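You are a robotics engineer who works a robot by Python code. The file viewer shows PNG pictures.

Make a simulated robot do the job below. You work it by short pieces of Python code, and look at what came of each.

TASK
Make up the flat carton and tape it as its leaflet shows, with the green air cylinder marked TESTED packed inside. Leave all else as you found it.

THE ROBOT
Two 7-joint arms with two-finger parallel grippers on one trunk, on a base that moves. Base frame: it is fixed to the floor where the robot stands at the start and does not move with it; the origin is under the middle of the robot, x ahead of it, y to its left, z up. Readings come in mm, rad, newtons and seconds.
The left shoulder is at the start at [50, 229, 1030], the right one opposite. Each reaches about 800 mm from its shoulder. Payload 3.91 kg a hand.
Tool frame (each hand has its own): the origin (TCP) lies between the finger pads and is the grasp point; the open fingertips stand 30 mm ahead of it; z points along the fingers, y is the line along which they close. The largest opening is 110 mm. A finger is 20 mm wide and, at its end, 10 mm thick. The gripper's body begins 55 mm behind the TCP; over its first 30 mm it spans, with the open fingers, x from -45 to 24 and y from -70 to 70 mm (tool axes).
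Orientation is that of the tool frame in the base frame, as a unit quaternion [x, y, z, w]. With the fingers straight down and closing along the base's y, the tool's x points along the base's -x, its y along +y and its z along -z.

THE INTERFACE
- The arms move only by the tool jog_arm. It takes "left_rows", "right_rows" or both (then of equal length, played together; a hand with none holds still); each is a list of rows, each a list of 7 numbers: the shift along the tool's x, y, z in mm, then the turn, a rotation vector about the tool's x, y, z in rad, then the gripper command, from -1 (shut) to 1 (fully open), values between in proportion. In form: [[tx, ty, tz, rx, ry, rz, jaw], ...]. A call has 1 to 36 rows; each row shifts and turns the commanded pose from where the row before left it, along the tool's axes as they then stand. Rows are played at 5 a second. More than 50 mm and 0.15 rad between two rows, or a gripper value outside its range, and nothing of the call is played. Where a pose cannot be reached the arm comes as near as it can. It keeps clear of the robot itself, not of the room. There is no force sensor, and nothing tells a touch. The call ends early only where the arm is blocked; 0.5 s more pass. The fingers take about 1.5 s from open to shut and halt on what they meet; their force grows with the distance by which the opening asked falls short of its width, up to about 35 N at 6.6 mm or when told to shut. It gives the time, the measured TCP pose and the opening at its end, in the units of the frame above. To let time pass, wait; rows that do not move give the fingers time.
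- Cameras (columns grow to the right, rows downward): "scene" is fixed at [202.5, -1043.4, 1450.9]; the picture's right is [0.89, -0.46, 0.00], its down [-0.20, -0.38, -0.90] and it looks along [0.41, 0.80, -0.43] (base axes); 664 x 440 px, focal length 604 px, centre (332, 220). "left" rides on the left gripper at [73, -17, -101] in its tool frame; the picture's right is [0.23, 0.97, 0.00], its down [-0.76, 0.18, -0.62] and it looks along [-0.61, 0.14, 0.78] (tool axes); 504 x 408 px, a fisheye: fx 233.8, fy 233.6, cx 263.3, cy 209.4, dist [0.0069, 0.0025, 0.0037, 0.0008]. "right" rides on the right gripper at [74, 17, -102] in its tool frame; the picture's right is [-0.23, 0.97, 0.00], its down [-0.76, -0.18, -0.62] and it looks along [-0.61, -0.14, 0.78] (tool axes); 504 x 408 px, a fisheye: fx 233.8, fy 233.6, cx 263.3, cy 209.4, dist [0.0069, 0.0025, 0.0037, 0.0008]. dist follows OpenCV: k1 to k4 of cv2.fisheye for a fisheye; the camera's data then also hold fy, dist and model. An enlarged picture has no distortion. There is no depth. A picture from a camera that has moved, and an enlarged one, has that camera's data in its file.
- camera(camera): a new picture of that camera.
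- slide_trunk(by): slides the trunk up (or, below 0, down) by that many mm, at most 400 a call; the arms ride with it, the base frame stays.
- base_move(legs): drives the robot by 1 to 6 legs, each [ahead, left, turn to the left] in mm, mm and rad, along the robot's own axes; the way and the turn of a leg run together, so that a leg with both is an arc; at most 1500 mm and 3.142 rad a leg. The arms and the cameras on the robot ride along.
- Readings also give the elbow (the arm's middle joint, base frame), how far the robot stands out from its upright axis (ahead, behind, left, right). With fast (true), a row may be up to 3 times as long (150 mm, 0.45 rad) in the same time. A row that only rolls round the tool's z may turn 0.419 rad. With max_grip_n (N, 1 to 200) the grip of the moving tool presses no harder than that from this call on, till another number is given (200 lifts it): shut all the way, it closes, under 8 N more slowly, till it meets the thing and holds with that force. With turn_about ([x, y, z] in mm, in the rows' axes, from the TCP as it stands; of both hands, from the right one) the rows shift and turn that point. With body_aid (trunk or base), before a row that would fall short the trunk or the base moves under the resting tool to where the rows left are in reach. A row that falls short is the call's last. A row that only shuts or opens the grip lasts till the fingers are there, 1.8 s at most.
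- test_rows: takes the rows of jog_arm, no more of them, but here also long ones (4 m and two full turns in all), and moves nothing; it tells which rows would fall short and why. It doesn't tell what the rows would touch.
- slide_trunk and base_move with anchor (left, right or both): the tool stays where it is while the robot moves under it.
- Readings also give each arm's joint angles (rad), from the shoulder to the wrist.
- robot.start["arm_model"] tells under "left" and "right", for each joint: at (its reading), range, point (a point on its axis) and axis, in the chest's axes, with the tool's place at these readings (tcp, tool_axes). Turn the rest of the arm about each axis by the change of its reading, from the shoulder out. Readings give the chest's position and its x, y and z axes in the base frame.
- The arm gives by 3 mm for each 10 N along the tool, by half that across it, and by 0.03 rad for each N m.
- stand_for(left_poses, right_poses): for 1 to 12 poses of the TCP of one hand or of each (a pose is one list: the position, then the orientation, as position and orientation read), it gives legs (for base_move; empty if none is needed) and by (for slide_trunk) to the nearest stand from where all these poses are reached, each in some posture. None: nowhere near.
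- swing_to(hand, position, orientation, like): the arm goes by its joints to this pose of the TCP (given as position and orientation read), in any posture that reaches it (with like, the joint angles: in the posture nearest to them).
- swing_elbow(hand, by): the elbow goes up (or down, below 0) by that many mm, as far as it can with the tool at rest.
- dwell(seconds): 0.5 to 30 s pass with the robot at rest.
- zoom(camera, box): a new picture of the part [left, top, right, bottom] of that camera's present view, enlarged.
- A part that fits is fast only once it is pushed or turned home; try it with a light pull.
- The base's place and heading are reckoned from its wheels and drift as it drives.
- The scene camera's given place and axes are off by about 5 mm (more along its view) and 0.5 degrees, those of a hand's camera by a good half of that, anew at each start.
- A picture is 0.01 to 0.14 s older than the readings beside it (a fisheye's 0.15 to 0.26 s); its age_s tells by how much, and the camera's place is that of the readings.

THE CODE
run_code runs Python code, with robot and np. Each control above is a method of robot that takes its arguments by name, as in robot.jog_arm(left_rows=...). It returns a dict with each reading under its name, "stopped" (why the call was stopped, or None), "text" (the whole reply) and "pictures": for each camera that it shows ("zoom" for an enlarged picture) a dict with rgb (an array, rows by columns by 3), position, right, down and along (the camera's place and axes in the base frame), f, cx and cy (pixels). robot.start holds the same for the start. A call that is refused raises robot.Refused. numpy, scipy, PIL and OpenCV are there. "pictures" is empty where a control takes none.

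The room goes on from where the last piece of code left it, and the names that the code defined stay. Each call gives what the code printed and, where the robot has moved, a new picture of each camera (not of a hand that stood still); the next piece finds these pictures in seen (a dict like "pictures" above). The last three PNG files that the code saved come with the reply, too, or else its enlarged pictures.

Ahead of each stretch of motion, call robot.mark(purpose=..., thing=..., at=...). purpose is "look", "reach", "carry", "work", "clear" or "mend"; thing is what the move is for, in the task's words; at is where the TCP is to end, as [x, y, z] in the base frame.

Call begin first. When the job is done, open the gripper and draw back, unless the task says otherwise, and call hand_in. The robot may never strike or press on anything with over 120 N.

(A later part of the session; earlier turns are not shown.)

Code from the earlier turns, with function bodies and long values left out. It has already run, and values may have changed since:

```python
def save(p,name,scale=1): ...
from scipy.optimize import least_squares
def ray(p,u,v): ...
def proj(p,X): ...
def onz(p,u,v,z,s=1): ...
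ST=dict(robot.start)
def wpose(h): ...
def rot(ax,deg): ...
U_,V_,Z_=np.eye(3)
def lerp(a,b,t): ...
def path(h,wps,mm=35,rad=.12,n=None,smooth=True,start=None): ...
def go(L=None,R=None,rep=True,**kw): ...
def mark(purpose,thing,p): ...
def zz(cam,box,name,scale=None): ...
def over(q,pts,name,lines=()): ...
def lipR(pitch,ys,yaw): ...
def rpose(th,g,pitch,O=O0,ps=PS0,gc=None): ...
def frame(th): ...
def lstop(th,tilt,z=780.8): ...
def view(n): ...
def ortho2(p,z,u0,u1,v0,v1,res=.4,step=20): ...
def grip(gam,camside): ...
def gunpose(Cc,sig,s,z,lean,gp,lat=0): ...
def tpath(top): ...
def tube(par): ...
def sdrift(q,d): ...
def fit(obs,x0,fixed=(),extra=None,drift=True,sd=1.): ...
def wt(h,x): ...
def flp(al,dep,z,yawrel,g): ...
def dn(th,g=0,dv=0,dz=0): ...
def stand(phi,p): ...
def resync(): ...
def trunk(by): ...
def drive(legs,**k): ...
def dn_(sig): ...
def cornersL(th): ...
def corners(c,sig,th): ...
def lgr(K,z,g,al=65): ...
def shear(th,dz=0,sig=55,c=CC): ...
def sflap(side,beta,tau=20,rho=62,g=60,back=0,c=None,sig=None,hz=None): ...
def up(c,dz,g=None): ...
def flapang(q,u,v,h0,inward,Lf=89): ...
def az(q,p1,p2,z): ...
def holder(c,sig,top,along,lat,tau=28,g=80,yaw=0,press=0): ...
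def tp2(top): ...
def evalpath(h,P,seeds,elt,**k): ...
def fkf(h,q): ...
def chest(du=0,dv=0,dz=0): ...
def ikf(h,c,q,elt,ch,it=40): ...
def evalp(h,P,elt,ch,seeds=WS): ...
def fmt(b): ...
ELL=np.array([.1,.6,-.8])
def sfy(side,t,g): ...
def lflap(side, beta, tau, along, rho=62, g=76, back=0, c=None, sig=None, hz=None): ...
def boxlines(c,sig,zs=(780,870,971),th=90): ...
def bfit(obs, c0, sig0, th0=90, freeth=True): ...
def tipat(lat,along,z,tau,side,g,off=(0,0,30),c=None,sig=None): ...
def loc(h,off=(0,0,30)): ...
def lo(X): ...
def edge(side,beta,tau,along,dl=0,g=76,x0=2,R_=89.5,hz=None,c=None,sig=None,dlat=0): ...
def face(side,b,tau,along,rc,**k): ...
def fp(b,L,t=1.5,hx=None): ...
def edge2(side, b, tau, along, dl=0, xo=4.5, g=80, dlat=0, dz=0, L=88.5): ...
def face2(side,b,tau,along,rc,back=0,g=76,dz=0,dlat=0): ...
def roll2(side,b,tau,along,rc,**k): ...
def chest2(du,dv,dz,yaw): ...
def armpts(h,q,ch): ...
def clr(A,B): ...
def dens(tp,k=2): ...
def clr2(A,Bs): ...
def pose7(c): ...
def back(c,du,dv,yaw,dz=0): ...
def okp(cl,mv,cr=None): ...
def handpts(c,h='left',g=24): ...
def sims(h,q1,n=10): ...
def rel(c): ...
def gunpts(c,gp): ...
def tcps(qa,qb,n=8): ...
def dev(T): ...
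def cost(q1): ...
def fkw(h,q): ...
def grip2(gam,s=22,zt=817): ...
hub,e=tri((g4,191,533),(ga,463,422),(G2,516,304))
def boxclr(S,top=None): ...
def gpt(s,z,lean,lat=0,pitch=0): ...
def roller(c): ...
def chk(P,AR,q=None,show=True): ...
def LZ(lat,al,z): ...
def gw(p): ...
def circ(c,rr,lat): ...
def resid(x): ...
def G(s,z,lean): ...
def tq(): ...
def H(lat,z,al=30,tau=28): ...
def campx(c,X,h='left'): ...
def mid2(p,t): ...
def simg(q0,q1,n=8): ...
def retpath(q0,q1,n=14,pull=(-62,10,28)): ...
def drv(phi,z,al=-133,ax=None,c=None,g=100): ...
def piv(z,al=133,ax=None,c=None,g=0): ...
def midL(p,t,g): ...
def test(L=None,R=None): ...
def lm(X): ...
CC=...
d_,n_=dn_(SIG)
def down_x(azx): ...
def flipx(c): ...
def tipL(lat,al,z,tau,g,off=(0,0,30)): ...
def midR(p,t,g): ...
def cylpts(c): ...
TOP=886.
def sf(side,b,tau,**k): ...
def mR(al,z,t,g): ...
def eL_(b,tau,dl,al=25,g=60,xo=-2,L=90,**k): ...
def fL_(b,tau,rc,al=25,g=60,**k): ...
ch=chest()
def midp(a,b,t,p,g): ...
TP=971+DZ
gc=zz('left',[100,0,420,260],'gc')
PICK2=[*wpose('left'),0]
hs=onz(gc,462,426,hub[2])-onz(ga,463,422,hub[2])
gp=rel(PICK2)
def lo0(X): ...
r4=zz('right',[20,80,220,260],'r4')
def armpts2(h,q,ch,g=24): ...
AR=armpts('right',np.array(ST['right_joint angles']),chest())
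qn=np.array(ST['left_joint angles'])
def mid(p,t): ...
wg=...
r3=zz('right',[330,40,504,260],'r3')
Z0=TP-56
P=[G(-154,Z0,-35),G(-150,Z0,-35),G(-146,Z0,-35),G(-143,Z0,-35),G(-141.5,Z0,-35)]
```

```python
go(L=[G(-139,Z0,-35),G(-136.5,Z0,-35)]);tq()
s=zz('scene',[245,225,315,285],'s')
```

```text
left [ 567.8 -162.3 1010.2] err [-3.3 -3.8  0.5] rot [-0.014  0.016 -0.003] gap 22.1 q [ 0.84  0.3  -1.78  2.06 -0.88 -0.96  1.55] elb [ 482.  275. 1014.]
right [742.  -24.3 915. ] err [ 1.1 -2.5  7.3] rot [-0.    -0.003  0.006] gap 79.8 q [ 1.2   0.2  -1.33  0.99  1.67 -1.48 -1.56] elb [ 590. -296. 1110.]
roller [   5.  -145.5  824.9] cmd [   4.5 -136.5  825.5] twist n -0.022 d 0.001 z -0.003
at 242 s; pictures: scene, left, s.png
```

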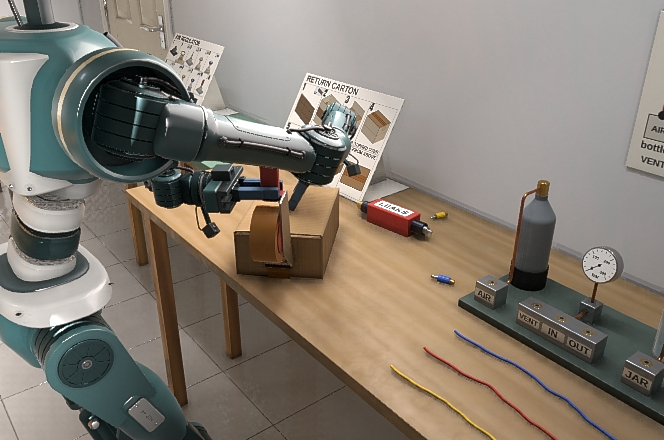

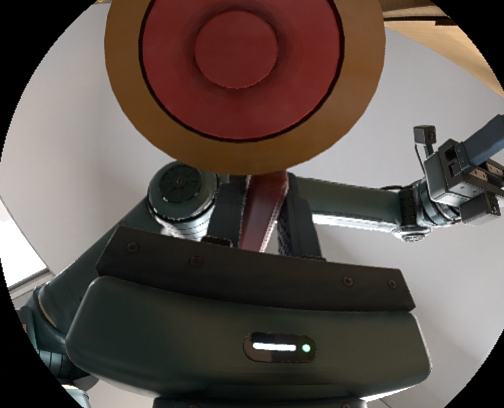

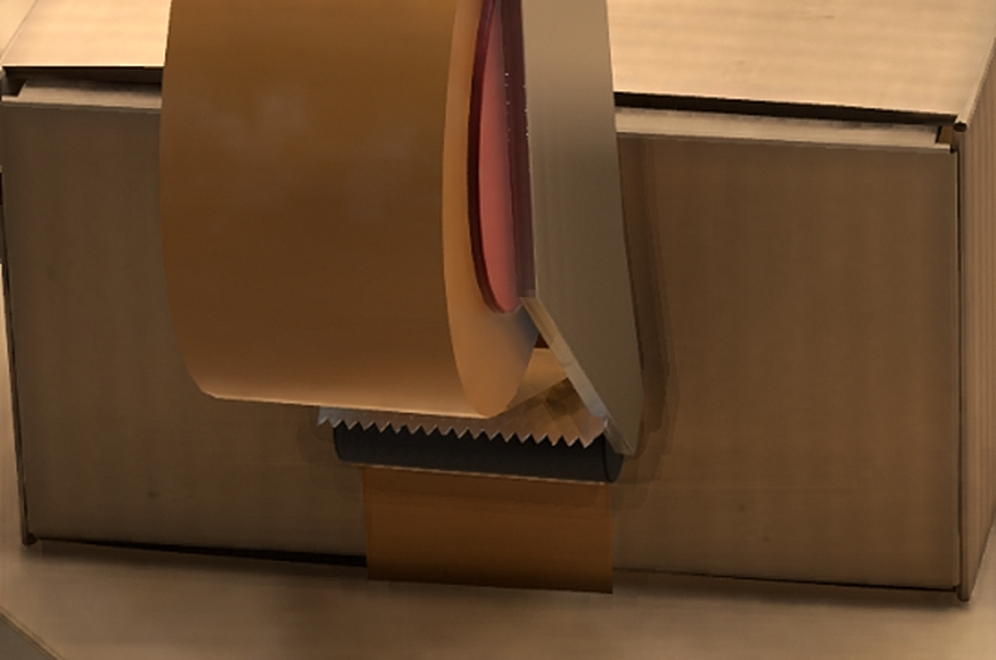

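```python
P=[G(-136,z_,-35) for z_ in(831,840,851,862,873,882.5)]+[G(-134.5,890,-34.5),G(-130,894.5,-34),G(-123,894.3,-33),G(-114,893.2,-32),G(-103,892.5,-31),G(-91,892.3,-30)]
chk(P[-1:],AR)
if test(L=P):
    mark('work','tape (roll it up the wall and onto the seam)',P[-1]);go(L=P);tq()
s=zz('scene',[225,175,335,285],'s');r=zz('right',[300,60,504,260],'r')
```

```text
[  -5. -125. 1080.] rol [  4. -91. 892.] e0 m0.31 [ 0.4  0.3 -1.   2.2 -0.3 -0.6  0.7] box -6/86 right 39/37 wx 258 gx 334 low 879
every row is in reach
left [ 609.8 -121.4 1083.4] err [-5.6 -5.8  3.2] rot [-0.029  0.028 -0.009] gap 25.4 q [ 0.98  0.45 -1.61  2.21 -0.62 -0.87  1.55] elb [ 494.  318. 1056.]
right [742.  -24.2 915. ] err [ 1.1 -2.4  7.3] rot [-0.002 -0.007  0.006] gap 79.8 q [ 1.2   0.2  -1.33  0.98  1.66 -1.48 -1.56] elb [ 587. -295. 1111.]
roller [   5.4 -106.8  894.3] cmd [  4.5 -91.  892.3] twist n -0.040 d -0.002 z -0.009
at 245 s; pictures: scene, left, s.png, r.png
```

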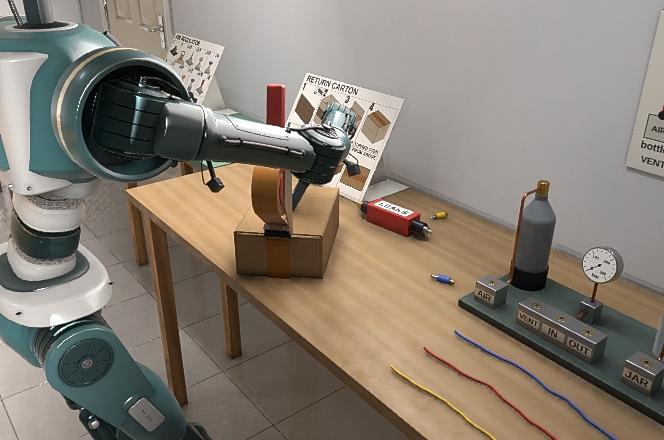

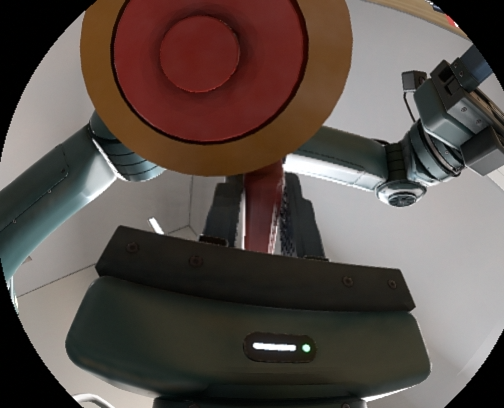

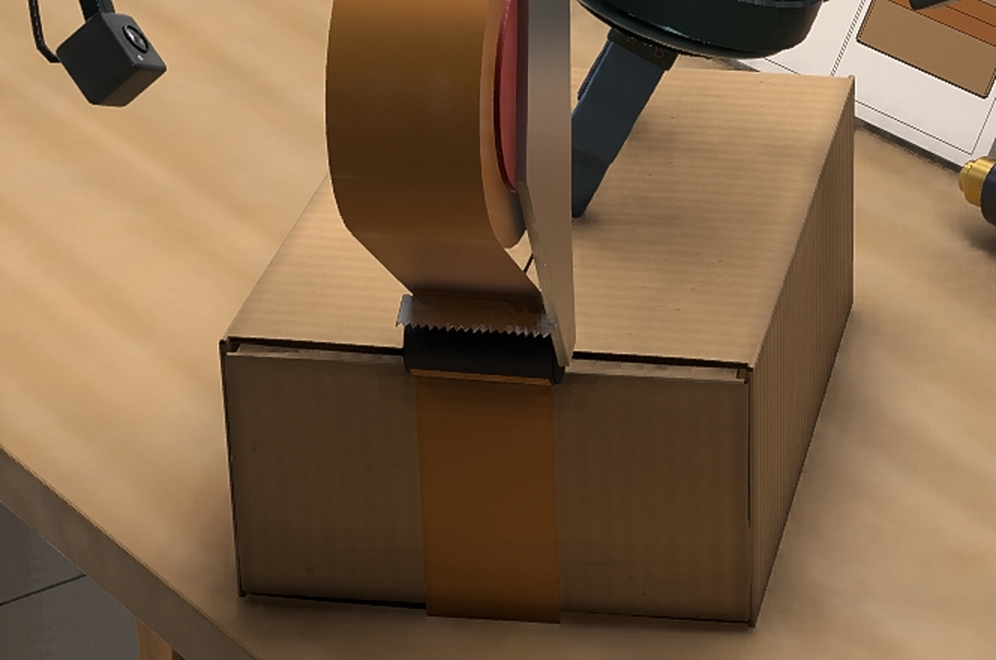

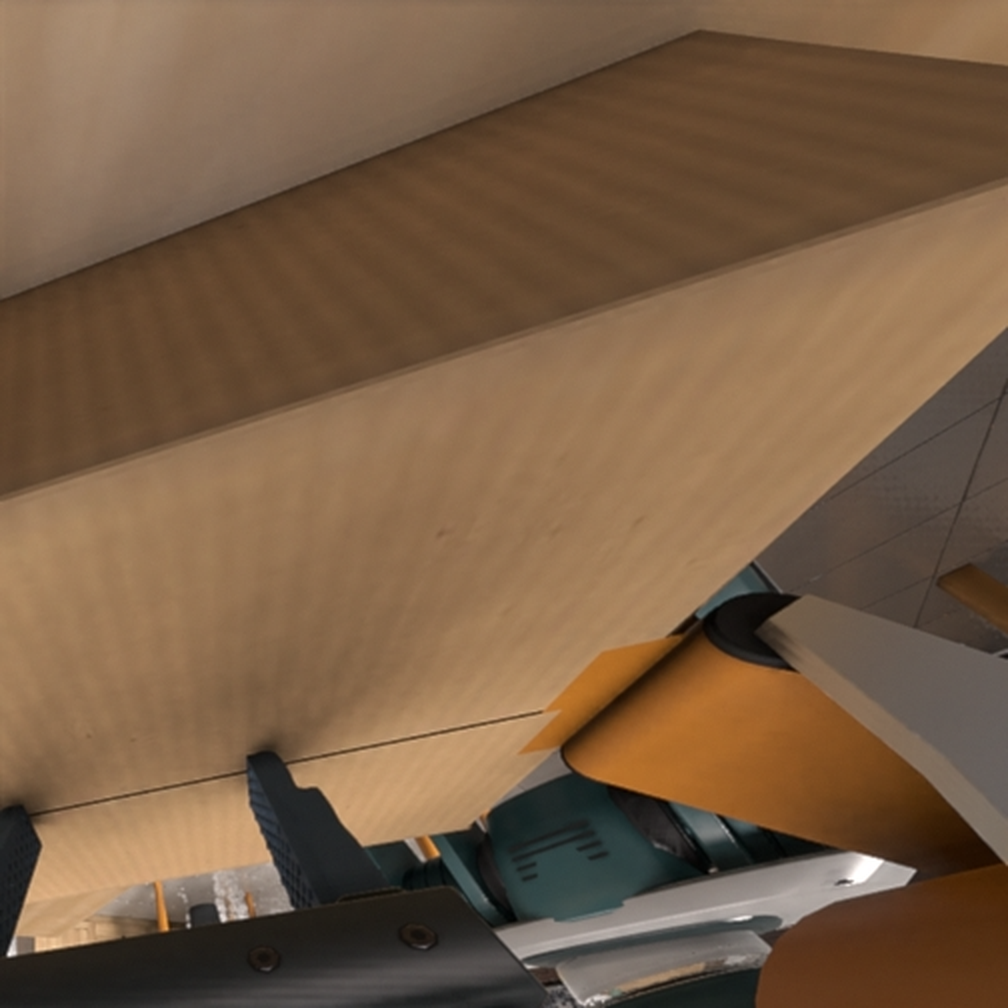

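```python
gd=zz('left',[100,0,420,260],'gd');r5=zz('right',[400,110,504,230],'r5');s5=zz('scene',[250,205,310,250],'s5')
```

```text
at 245 s; pictures: gd.png, r5.png, s5.png
```

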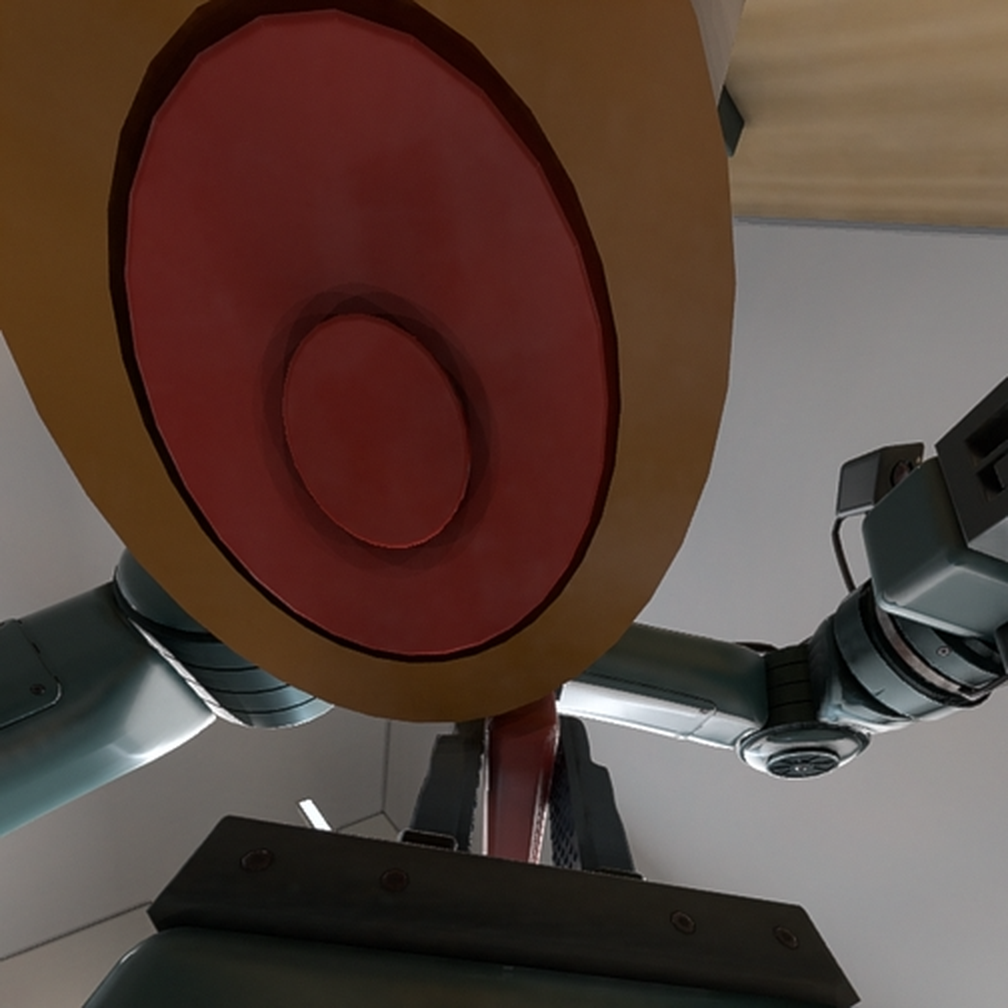

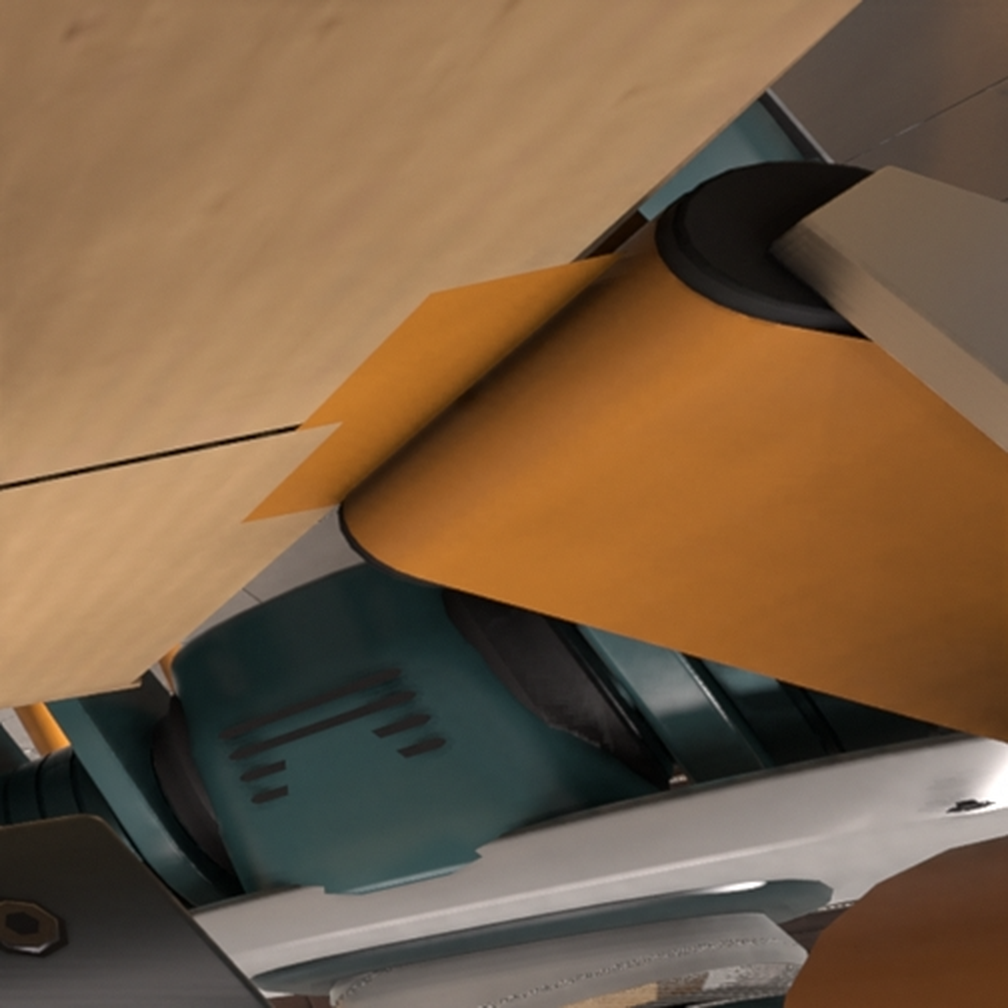

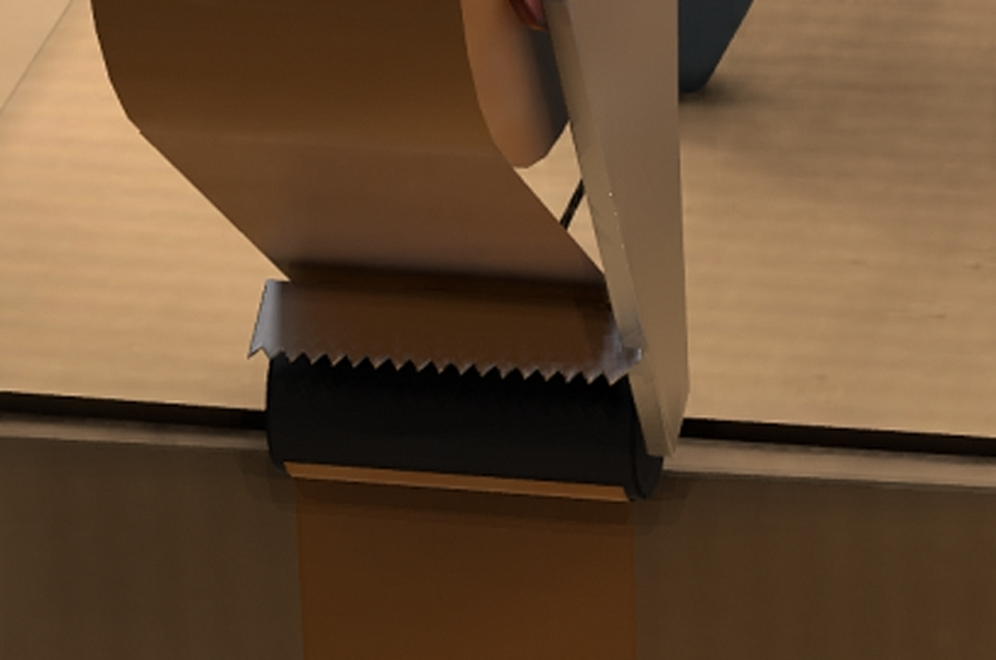

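```python
def circ(c,rr,lat): return np.array([c+n_*lat+rr*(d_*np.cos(t)+Z_*np.sin(t)) for t in np.linspace(0,2*np.pi,720)])
def resid(x):
    c=CC+n_*x[0]+d_*x[1]+Z_*x[2];rr,hw=x[3],x[4];out=[]
    for q,sc,lat,pp in((r5,6,hw,[(677,222),(700,185),(790,161),(870,171),(700,272),(770,305),(840,320)]),(r5,5,-hw,[(339,515),(360,553),(420,582)])):
        uv=proj(q,circ(c,rr,lat))
        for p in pp: out.append(np.linalg.norm(uv-p,axis=1).min()/sc)
    return np.r_[out,(rr-12.5)/.3,(hw-26)/1,(x[0]-4.5)/2]
f=least_squares(resid,[4.5,-133,893,12.5,26],diff_step=1e-3,x_scale=1);print(f.x.round(1),f.fun.round(1),'model',lo(gw([0,0,0])))
print('tape end',lo(onz(r5,432,294,885)),lo(onz(r5,243,521,885)),'tape at CD edge',lo(onz(r5,570,263,885)))
# hub in the tool frame
def tool_pt(q,u,v,Rw,pw,zt):
    o,dd=ray(q,u,v);o=Rw.T@(o-pw);dd=Rw.T@dd;return o+dd*(zt-o[2])/dd[2]
pw,Rw=wpose('left');zt=(PICK2[1].T@(hub+hs-PICK2[0]))[2]
h0=tool_pt(gc,462,426,PICK2[1],PICK2[0],zt);h1=tool_pt(gd,376,430,Rw,pw,zt);print(h0.round(1),h1.round(1),np.degrees(np.arctan2(h1[1],h1[0])-np.arctan2(h0[1],h0[0])).round(1),np.hypot(*h0[:2]).round(1),np.hypot(*h1[:2]).round(1))
ang_=np.arctan2(h1[1],h1[0])-np.arctan2(h0[1],h0[0])
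rl=-gp[1].T@gp[0];print('roller in tool',rl.round(1),'twisted ->',lo(pw+Rw@(rot(Z_,np.degrees(ang_))@rl)))
c=CC+n_*f.x[0]+d_*f.x[1]+Z_*f.x[2]
over(r5,list(circ(c,12.5,26)[::40])+list(circ(c,12.5,-26)[::40]),'r5')
```

```text
[   5.2 -136.   891.9   12.4   25.4] [ 0.8  0.3  0.1  0.5  0.2  0.1  0.4  0.9  0.   1.  -0.4 -0.6  0.3] model [   5.4 -106.8  894.3]
tape end [  26.7 -104.2  885. ] [ -18.3 -109.4  885. ] tape at CD edge [  26.9 -118.6  885. ]
[ 80.3 -26.6 -24.1] [ 76.6 -38.2 -24.1] -8.2 84.6 85.6
roller in tool [188.4  32.9  -2.3] twisted -> [   5.3 -133.9  892.4]
at 245 s; pictures: r5.png
```

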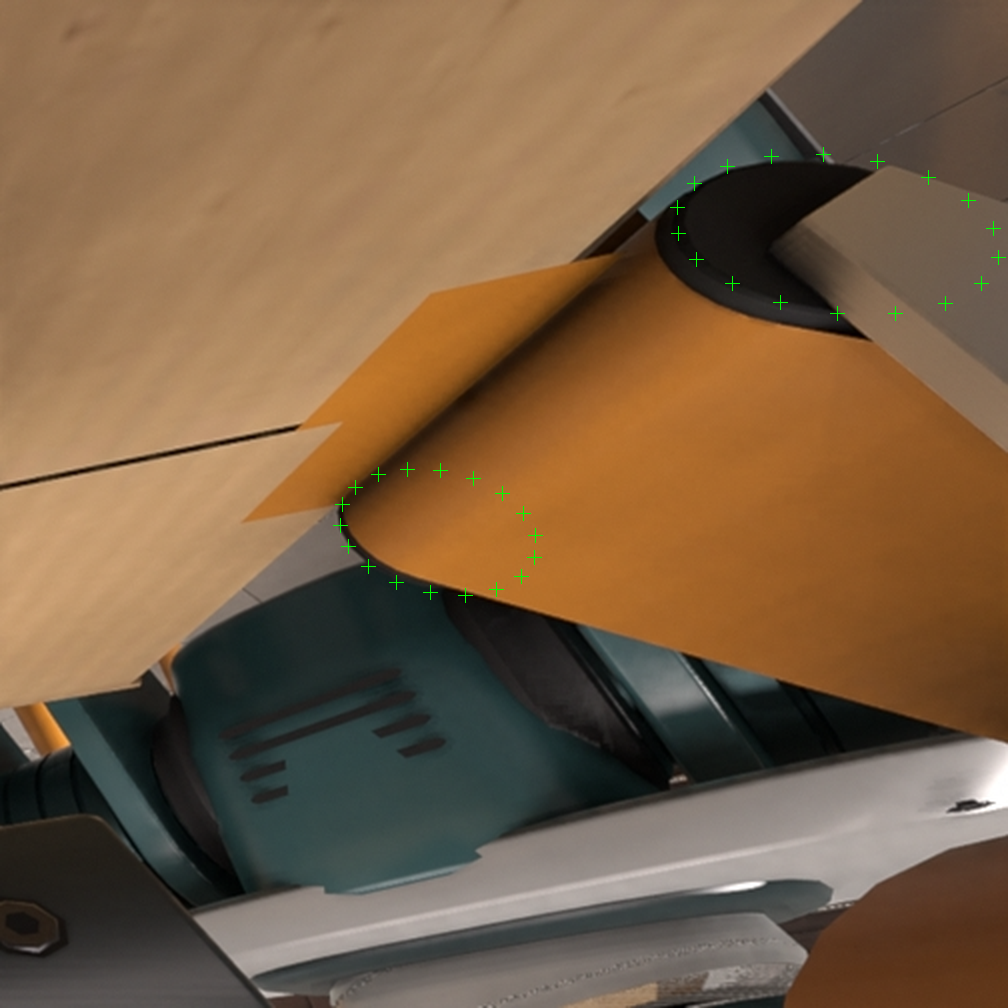

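```python
P=[G(-99,892.3,-30.7),G(-110,892.5,-31.8),G(-120,893,-32.7),G(-127.5,893.5,-33.3)]
mark('mend','tape gun (let it straighten in the grip)',P[-1]);go(L=P);tq()
gd=zz('left',[100,0,420,260],'gd');r5=zz('right',[400,110,504,230],'r5')
```

```text
left [ 578.3 -152.1 1079.2] err [-3.2 -3.7  0.1] rot [-0.008  0.004 -0.003] gap 22.5 q [ 0.97  0.32 -1.68  2.21 -0.64 -1.    1.43] elb [ 507.  280. 1046.]
right [742.  -24.2 914.9] err [ 1.1 -2.4  7.2] rot [-0.    -0.003  0.006] gap 79.8 q [ 1.2   0.2  -1.33  0.99  1.67 -1.48 -1.56] elb [ 589. -297. 1113.]
roller [   5.6 -134.   893.2] cmd [   4.5 -127.5  893.5] twist n -0.009 d -0.003 z -0.003
at 246 s; pictures: scene, left, gd.png, r5.png
```

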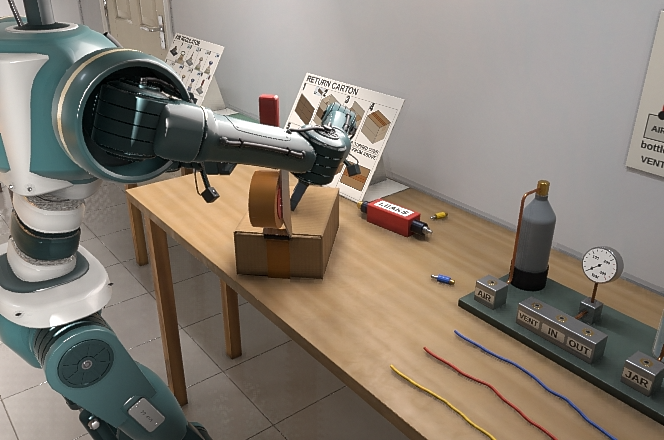

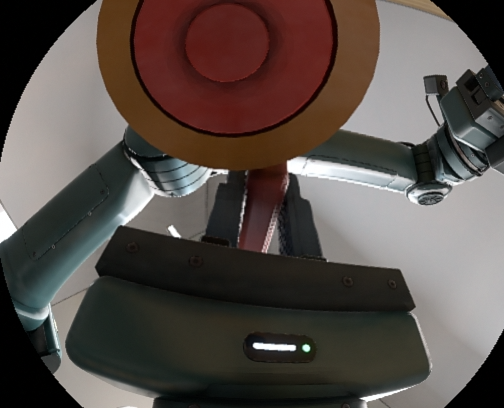

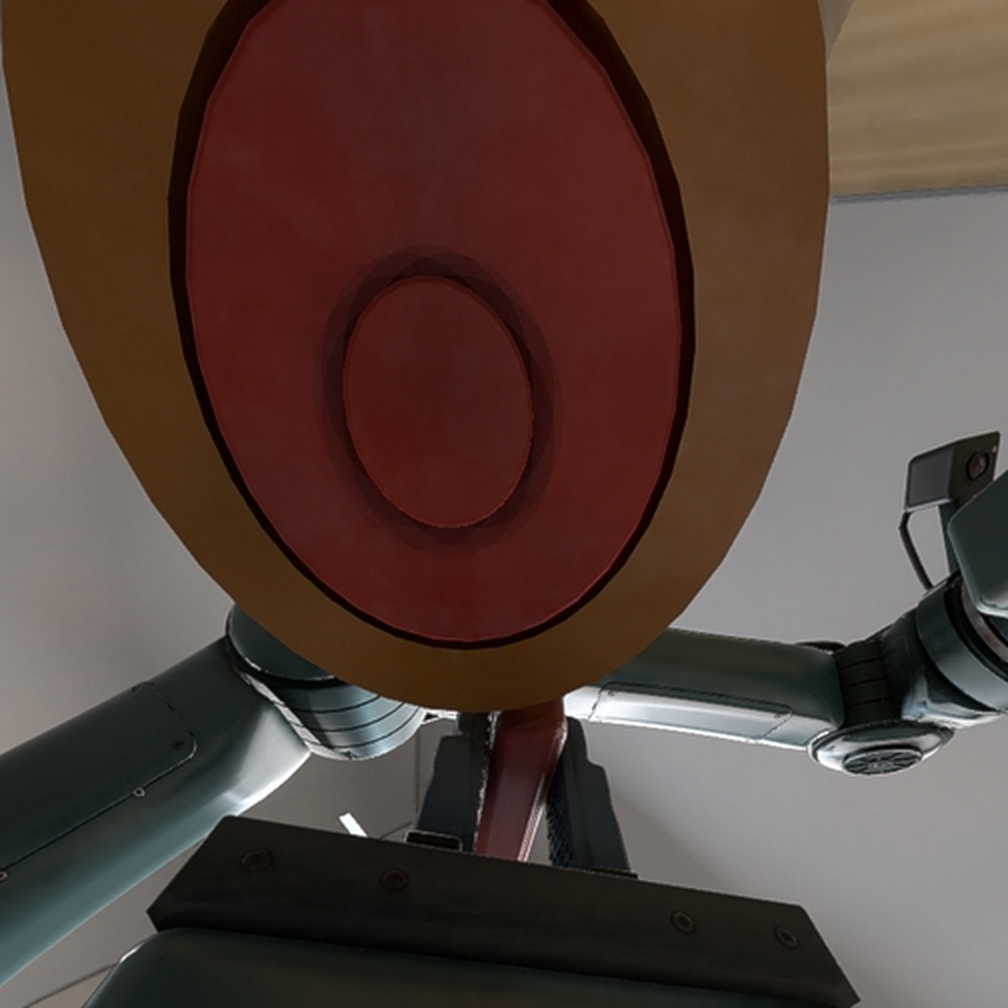

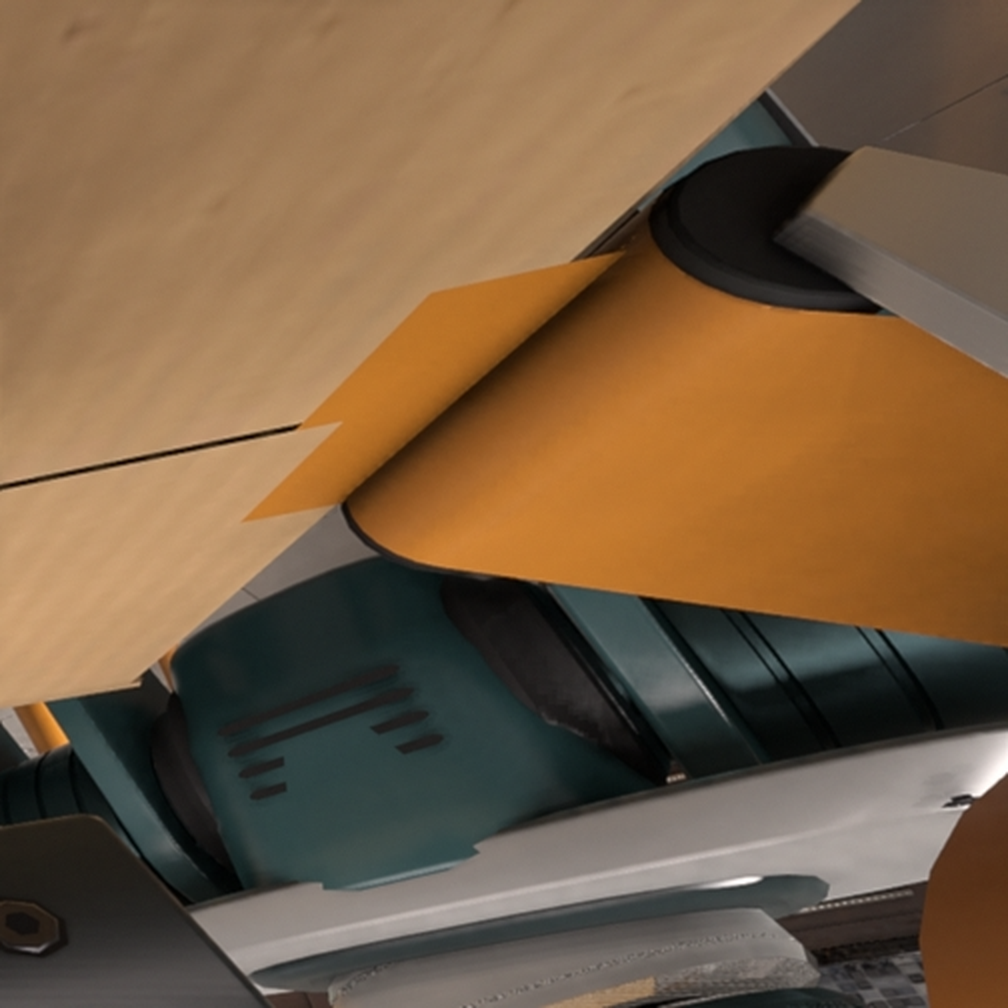

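```python
def fitroller(q,top,bot,x0):
    def resid(x):
        c=CC+n_*x[0]+d_*x[1]+Z_*x[2];rr,hw=x[3],x[4];out=[]
        for sc,lat,pp in((6,hw,top),(5,-hw,bot)):
            uv=proj(q,circ(c,rr,lat))
            for p in pp: out.append(np.linalg.norm(uv-p,axis=1).min()/sc)
        return np.r_[out,(rr-12.5)/.3,(hw-25.4)/.5,(x[0]-5.2)/1]
    f=least_squares(resid,x0,diff_step=1e-3,x_scale=1);print(f.x.round(1),f.fun.round(1));return f.x
x=fitroller(r5,[(668,205),(690,174),(780,146),(855,153),(690,250),(760,286),(840,299)],[(342,510),(365,545),(420,567)],[5,-136,891,12.5,25.4])
pw,Rw=wpose('left');h2=tool_pt(gd,438,402,Rw,pw,zt);print(h0.round(1),h2.round(1))
rl2=Rw.T@(LZ(x[0],x[1]+2.1,x[2]+.5)-pw);print(rl.round(1),rl2.round(1))
a0=np.arctan2(*(rl-h0)[1::-1]);a2=np.arctan2(*(rl2-h2)[1::-1]);print(np.degrees(a2-a0).round(2),np.linalg.norm((rl-h0)[:2]),np.linalg.norm((rl2-h2)[:2]))
```

```text
[   5.7 -136.4  889.8   12.3   25.2] [ 0.3  0.6  0.2  0.5  0.1  0.1  0.1  0.3  0.2  0.9 -0.7 -0.5  0.5]
[ 80.3 -26.6 -24.1] [ 82.3 -30.5 -24.1]
[188.4  32.9  -2.3] [191.3  32.4  -2.4]
1.14 123.3915913303178 125.8773611356192
at 246 s; pictures: none, as the robot has not moved
```

```python
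s6=zz('scene',[250,205,310,250],'s6');save(np.hstack([s5['rgb'],s6['rgb']]),'cmps.png')
r6=zz('right',[330,40,504,260],'r6')
```

```text
at 246 s; pictures: s6.png, cmps.png, r6.png
```

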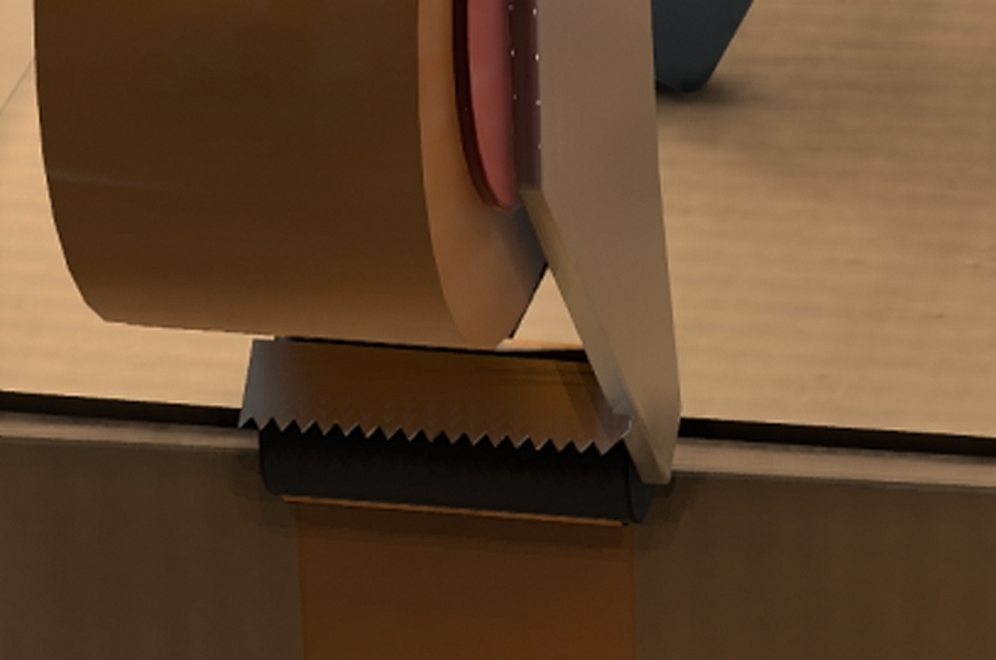

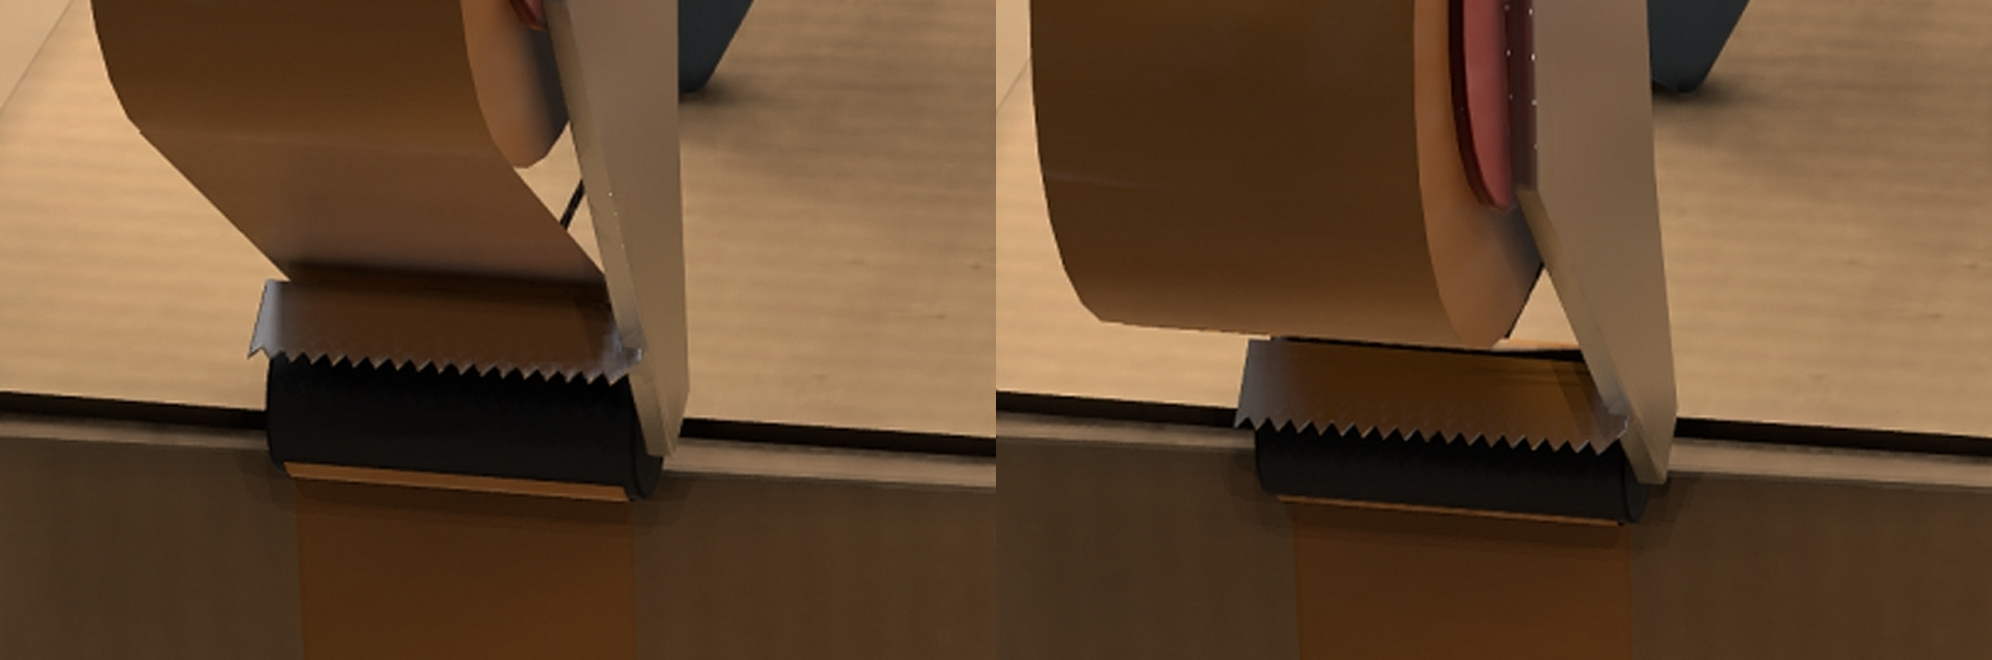

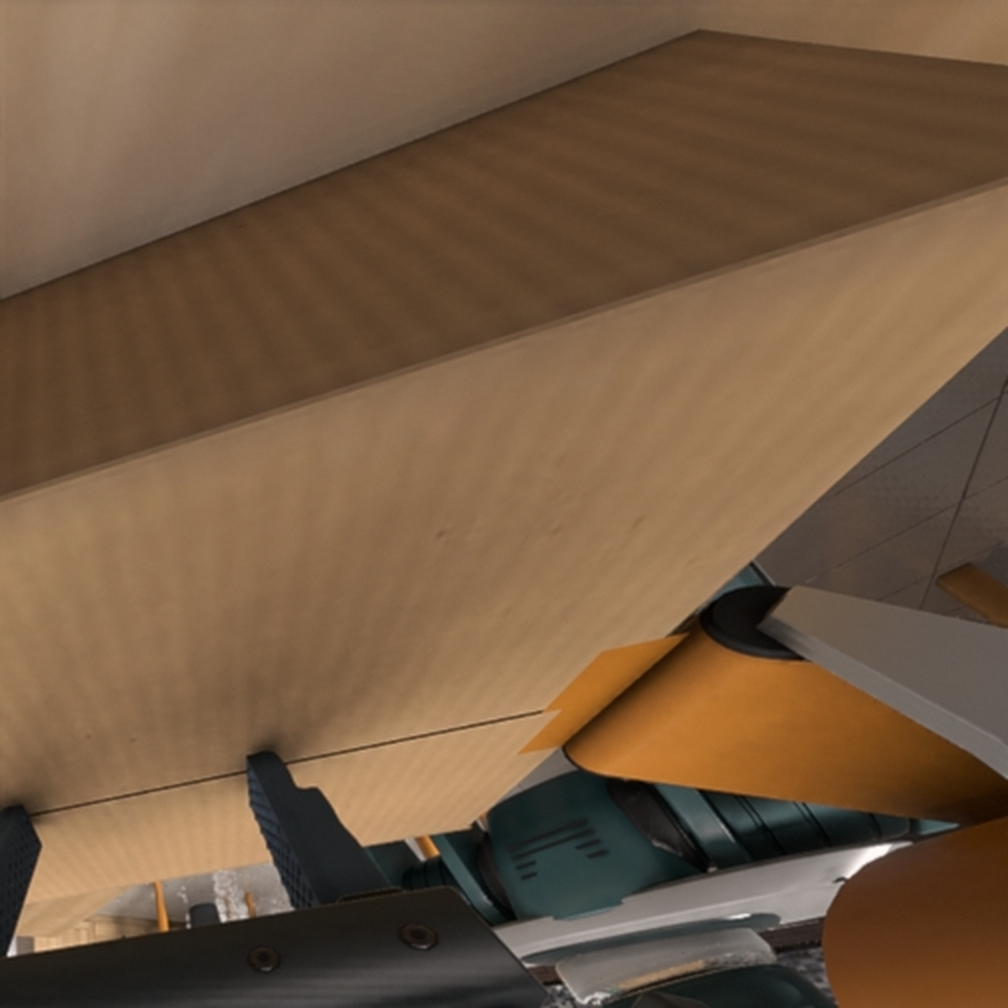

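```python
gp_b=gp;rl3=np.array([191.5,31.,-2.4]);gp=(-gp[1]@rl3,gp[1]);tq()
P=[G(-129,894,-33.3),G(-127.5,897.5,-33),G(-124.5,899.5,-32.7),G(-120,899.5,-32.3),G(-114,898.3,-31.8),G(-107,896.8,-31.2),G(-99,896,-30.6)]
mark('work','tape (roll it over the edge onto the seam)',P[-1]);go(L=P);tq()
r6=zz('right',[330,80,504,240],'r6')
```

```text
roller [   5.8 -135.7  890. ] cmd [   4.6 -129.2  890.3] twist n -0.009 d -0.003 z -0.003
left [ 608.3 -123.9 1087.9] err [-1.2 -2.8  1.2] rot [ 0.003 -0.007 -0.005] gap 21.9 q [ 1.01  0.43 -1.63  2.22 -0.61 -0.9   1.5 ] elb [ 501.  312. 1064.]
right [742.  -24.2 914.9] err [ 1.1 -2.4  7.2] rot [-0.    -0.003  0.006] gap 79.8 q [ 1.2   0.2  -1.33  0.99  1.67 -1.48 -1.56] elb [ 589. -297. 1108.]
roller [   6.4 -100.5  897.5] cmd [  4.5 -99.  896. ] twist n 0.007 d -0.003 z -0.005
at 248 s; pictures: scene, left, r6.png
```

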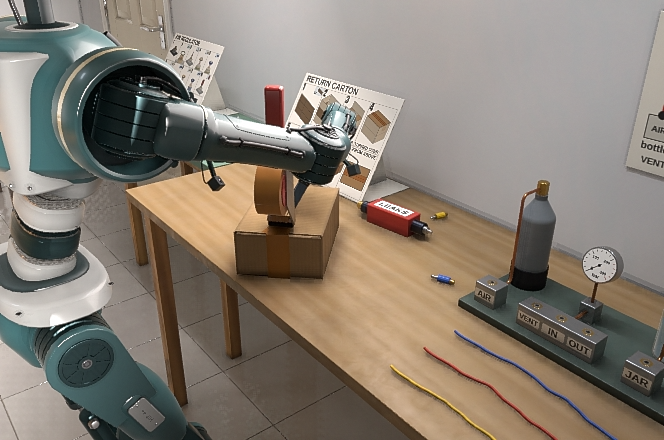

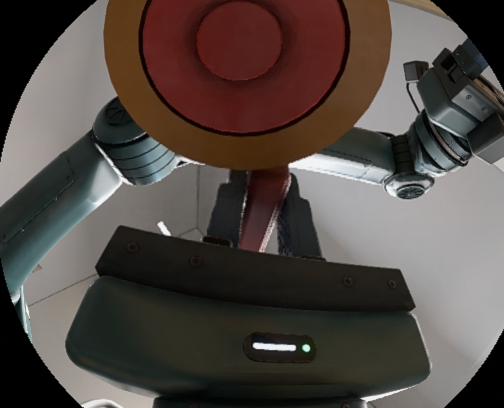

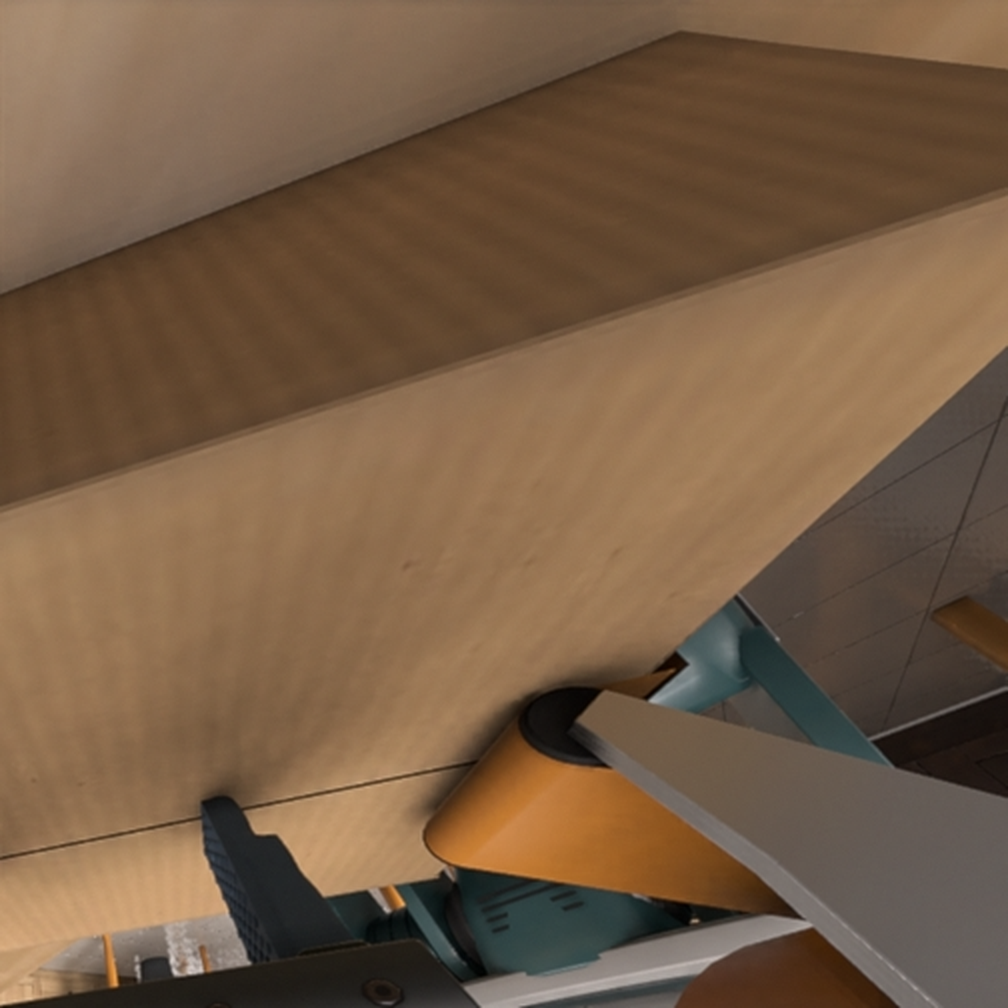

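```python
R=[H(10,881.5),H(12,889.5),H(24,897.5),H(47,898.5),H(68,895.5),H(72,887.5),H(72,882),H(72,877.5)]
L=[G(-97,894.6,-30.3),G(-95,894,-30)]
if test(L,R):
    mark('work','carton (steady it clear of the seam)',R[-1]);go(L,R);tq()
AR=armpts('right',np.array(ST['right_joint angles']),chest())
P=[G(s_,894,np.interp(s_,[-95,0,60,110],[-30,-22,-14,0])) for s_ in [-84,-68,-50,-30,-10,10,30,50,70,88,102,112]]
chk(P[::2],AR);test(L=P)
s=zz('scene',[225,175,345,285],'s');r6=zz('right',[60,60,504,280],'r6');print(loc('right',(10,0,30)))
```

```text
every row is in reach
left [ 611.4 -119.3 1085.6] err [-2.4 -2.4  0.6] rot [ 0.004 -0.011 -0.004] gap 21.9 q [ 1.    0.45 -1.62  2.21 -0.62 -0.88  1.52] elb [ 498.  318. 1062.]
right [783.7 -67.3 915. ] err [-0.6 -0.5  6.3] rot [ 0.003 -0.     0.005] gap 79.8 q [ 1.23  0.17 -1.29  0.74  1.67 -1.56 -1.77] elb [ 591. -285. 1125.]
roller [  5.6 -96.3 895. ] cmd [  4.5 -95.  894. ] twist n 0.011 d -0.005 z -0.004
[  -5. -113. 1086.] rol [  4. -84. 894.] e0 m0.31 [ 0.4  0.3 -1.   2.2 -0.2 -0.6  0.7] box -5/91 right 59/54 wx 266 gx 340 low 880
[  -5.  -70. 1087.] rol [  4. -50. 894.] e0 m0.35 [ 0.4  0.4 -0.9  2.2  0.  -0.5  0.6] box -5/93 right 35/62 wx 299 gx 370 low 880
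[  -5.  -18. 1088.] rol [  4. -10. 894.] e0 m0.42 [ 0.4  0.4 -0.8  2.1  0.3 -0.4  0.4] box -5/95 right 25/72 wx 338 gx 406 low 880
[  -5.   38. 1088.] rol [  4.  30. 894.] e0 m0.53 [ 0.4  0.5 -0.7  2.   0.7 -0.4  0.2] box -5/98 right 32/85 wx 380 gx 444 low 881
[  -5.  101. 1085.] rol [  4.  70. 894.] e0 m0.69 [ 0.5  0.5 -0.6  1.8  1.2 -0.4 -0.2] box -5/100 right 24/92 wx 427 gx 484 low 880
[  -5.  162. 1078.] rol [  4. 102. 894.] e0 m0.88 [ 0.6  0.5 -0.5  1.6  1.6 -0.4 -0.4] box -5/101 right 31/116 wx 473 gx 522 low 881
every row is in reach
[ 71.9  29.3 883.8]
at 250 s; pictures: scene, right, left, s.png, r6.png
```

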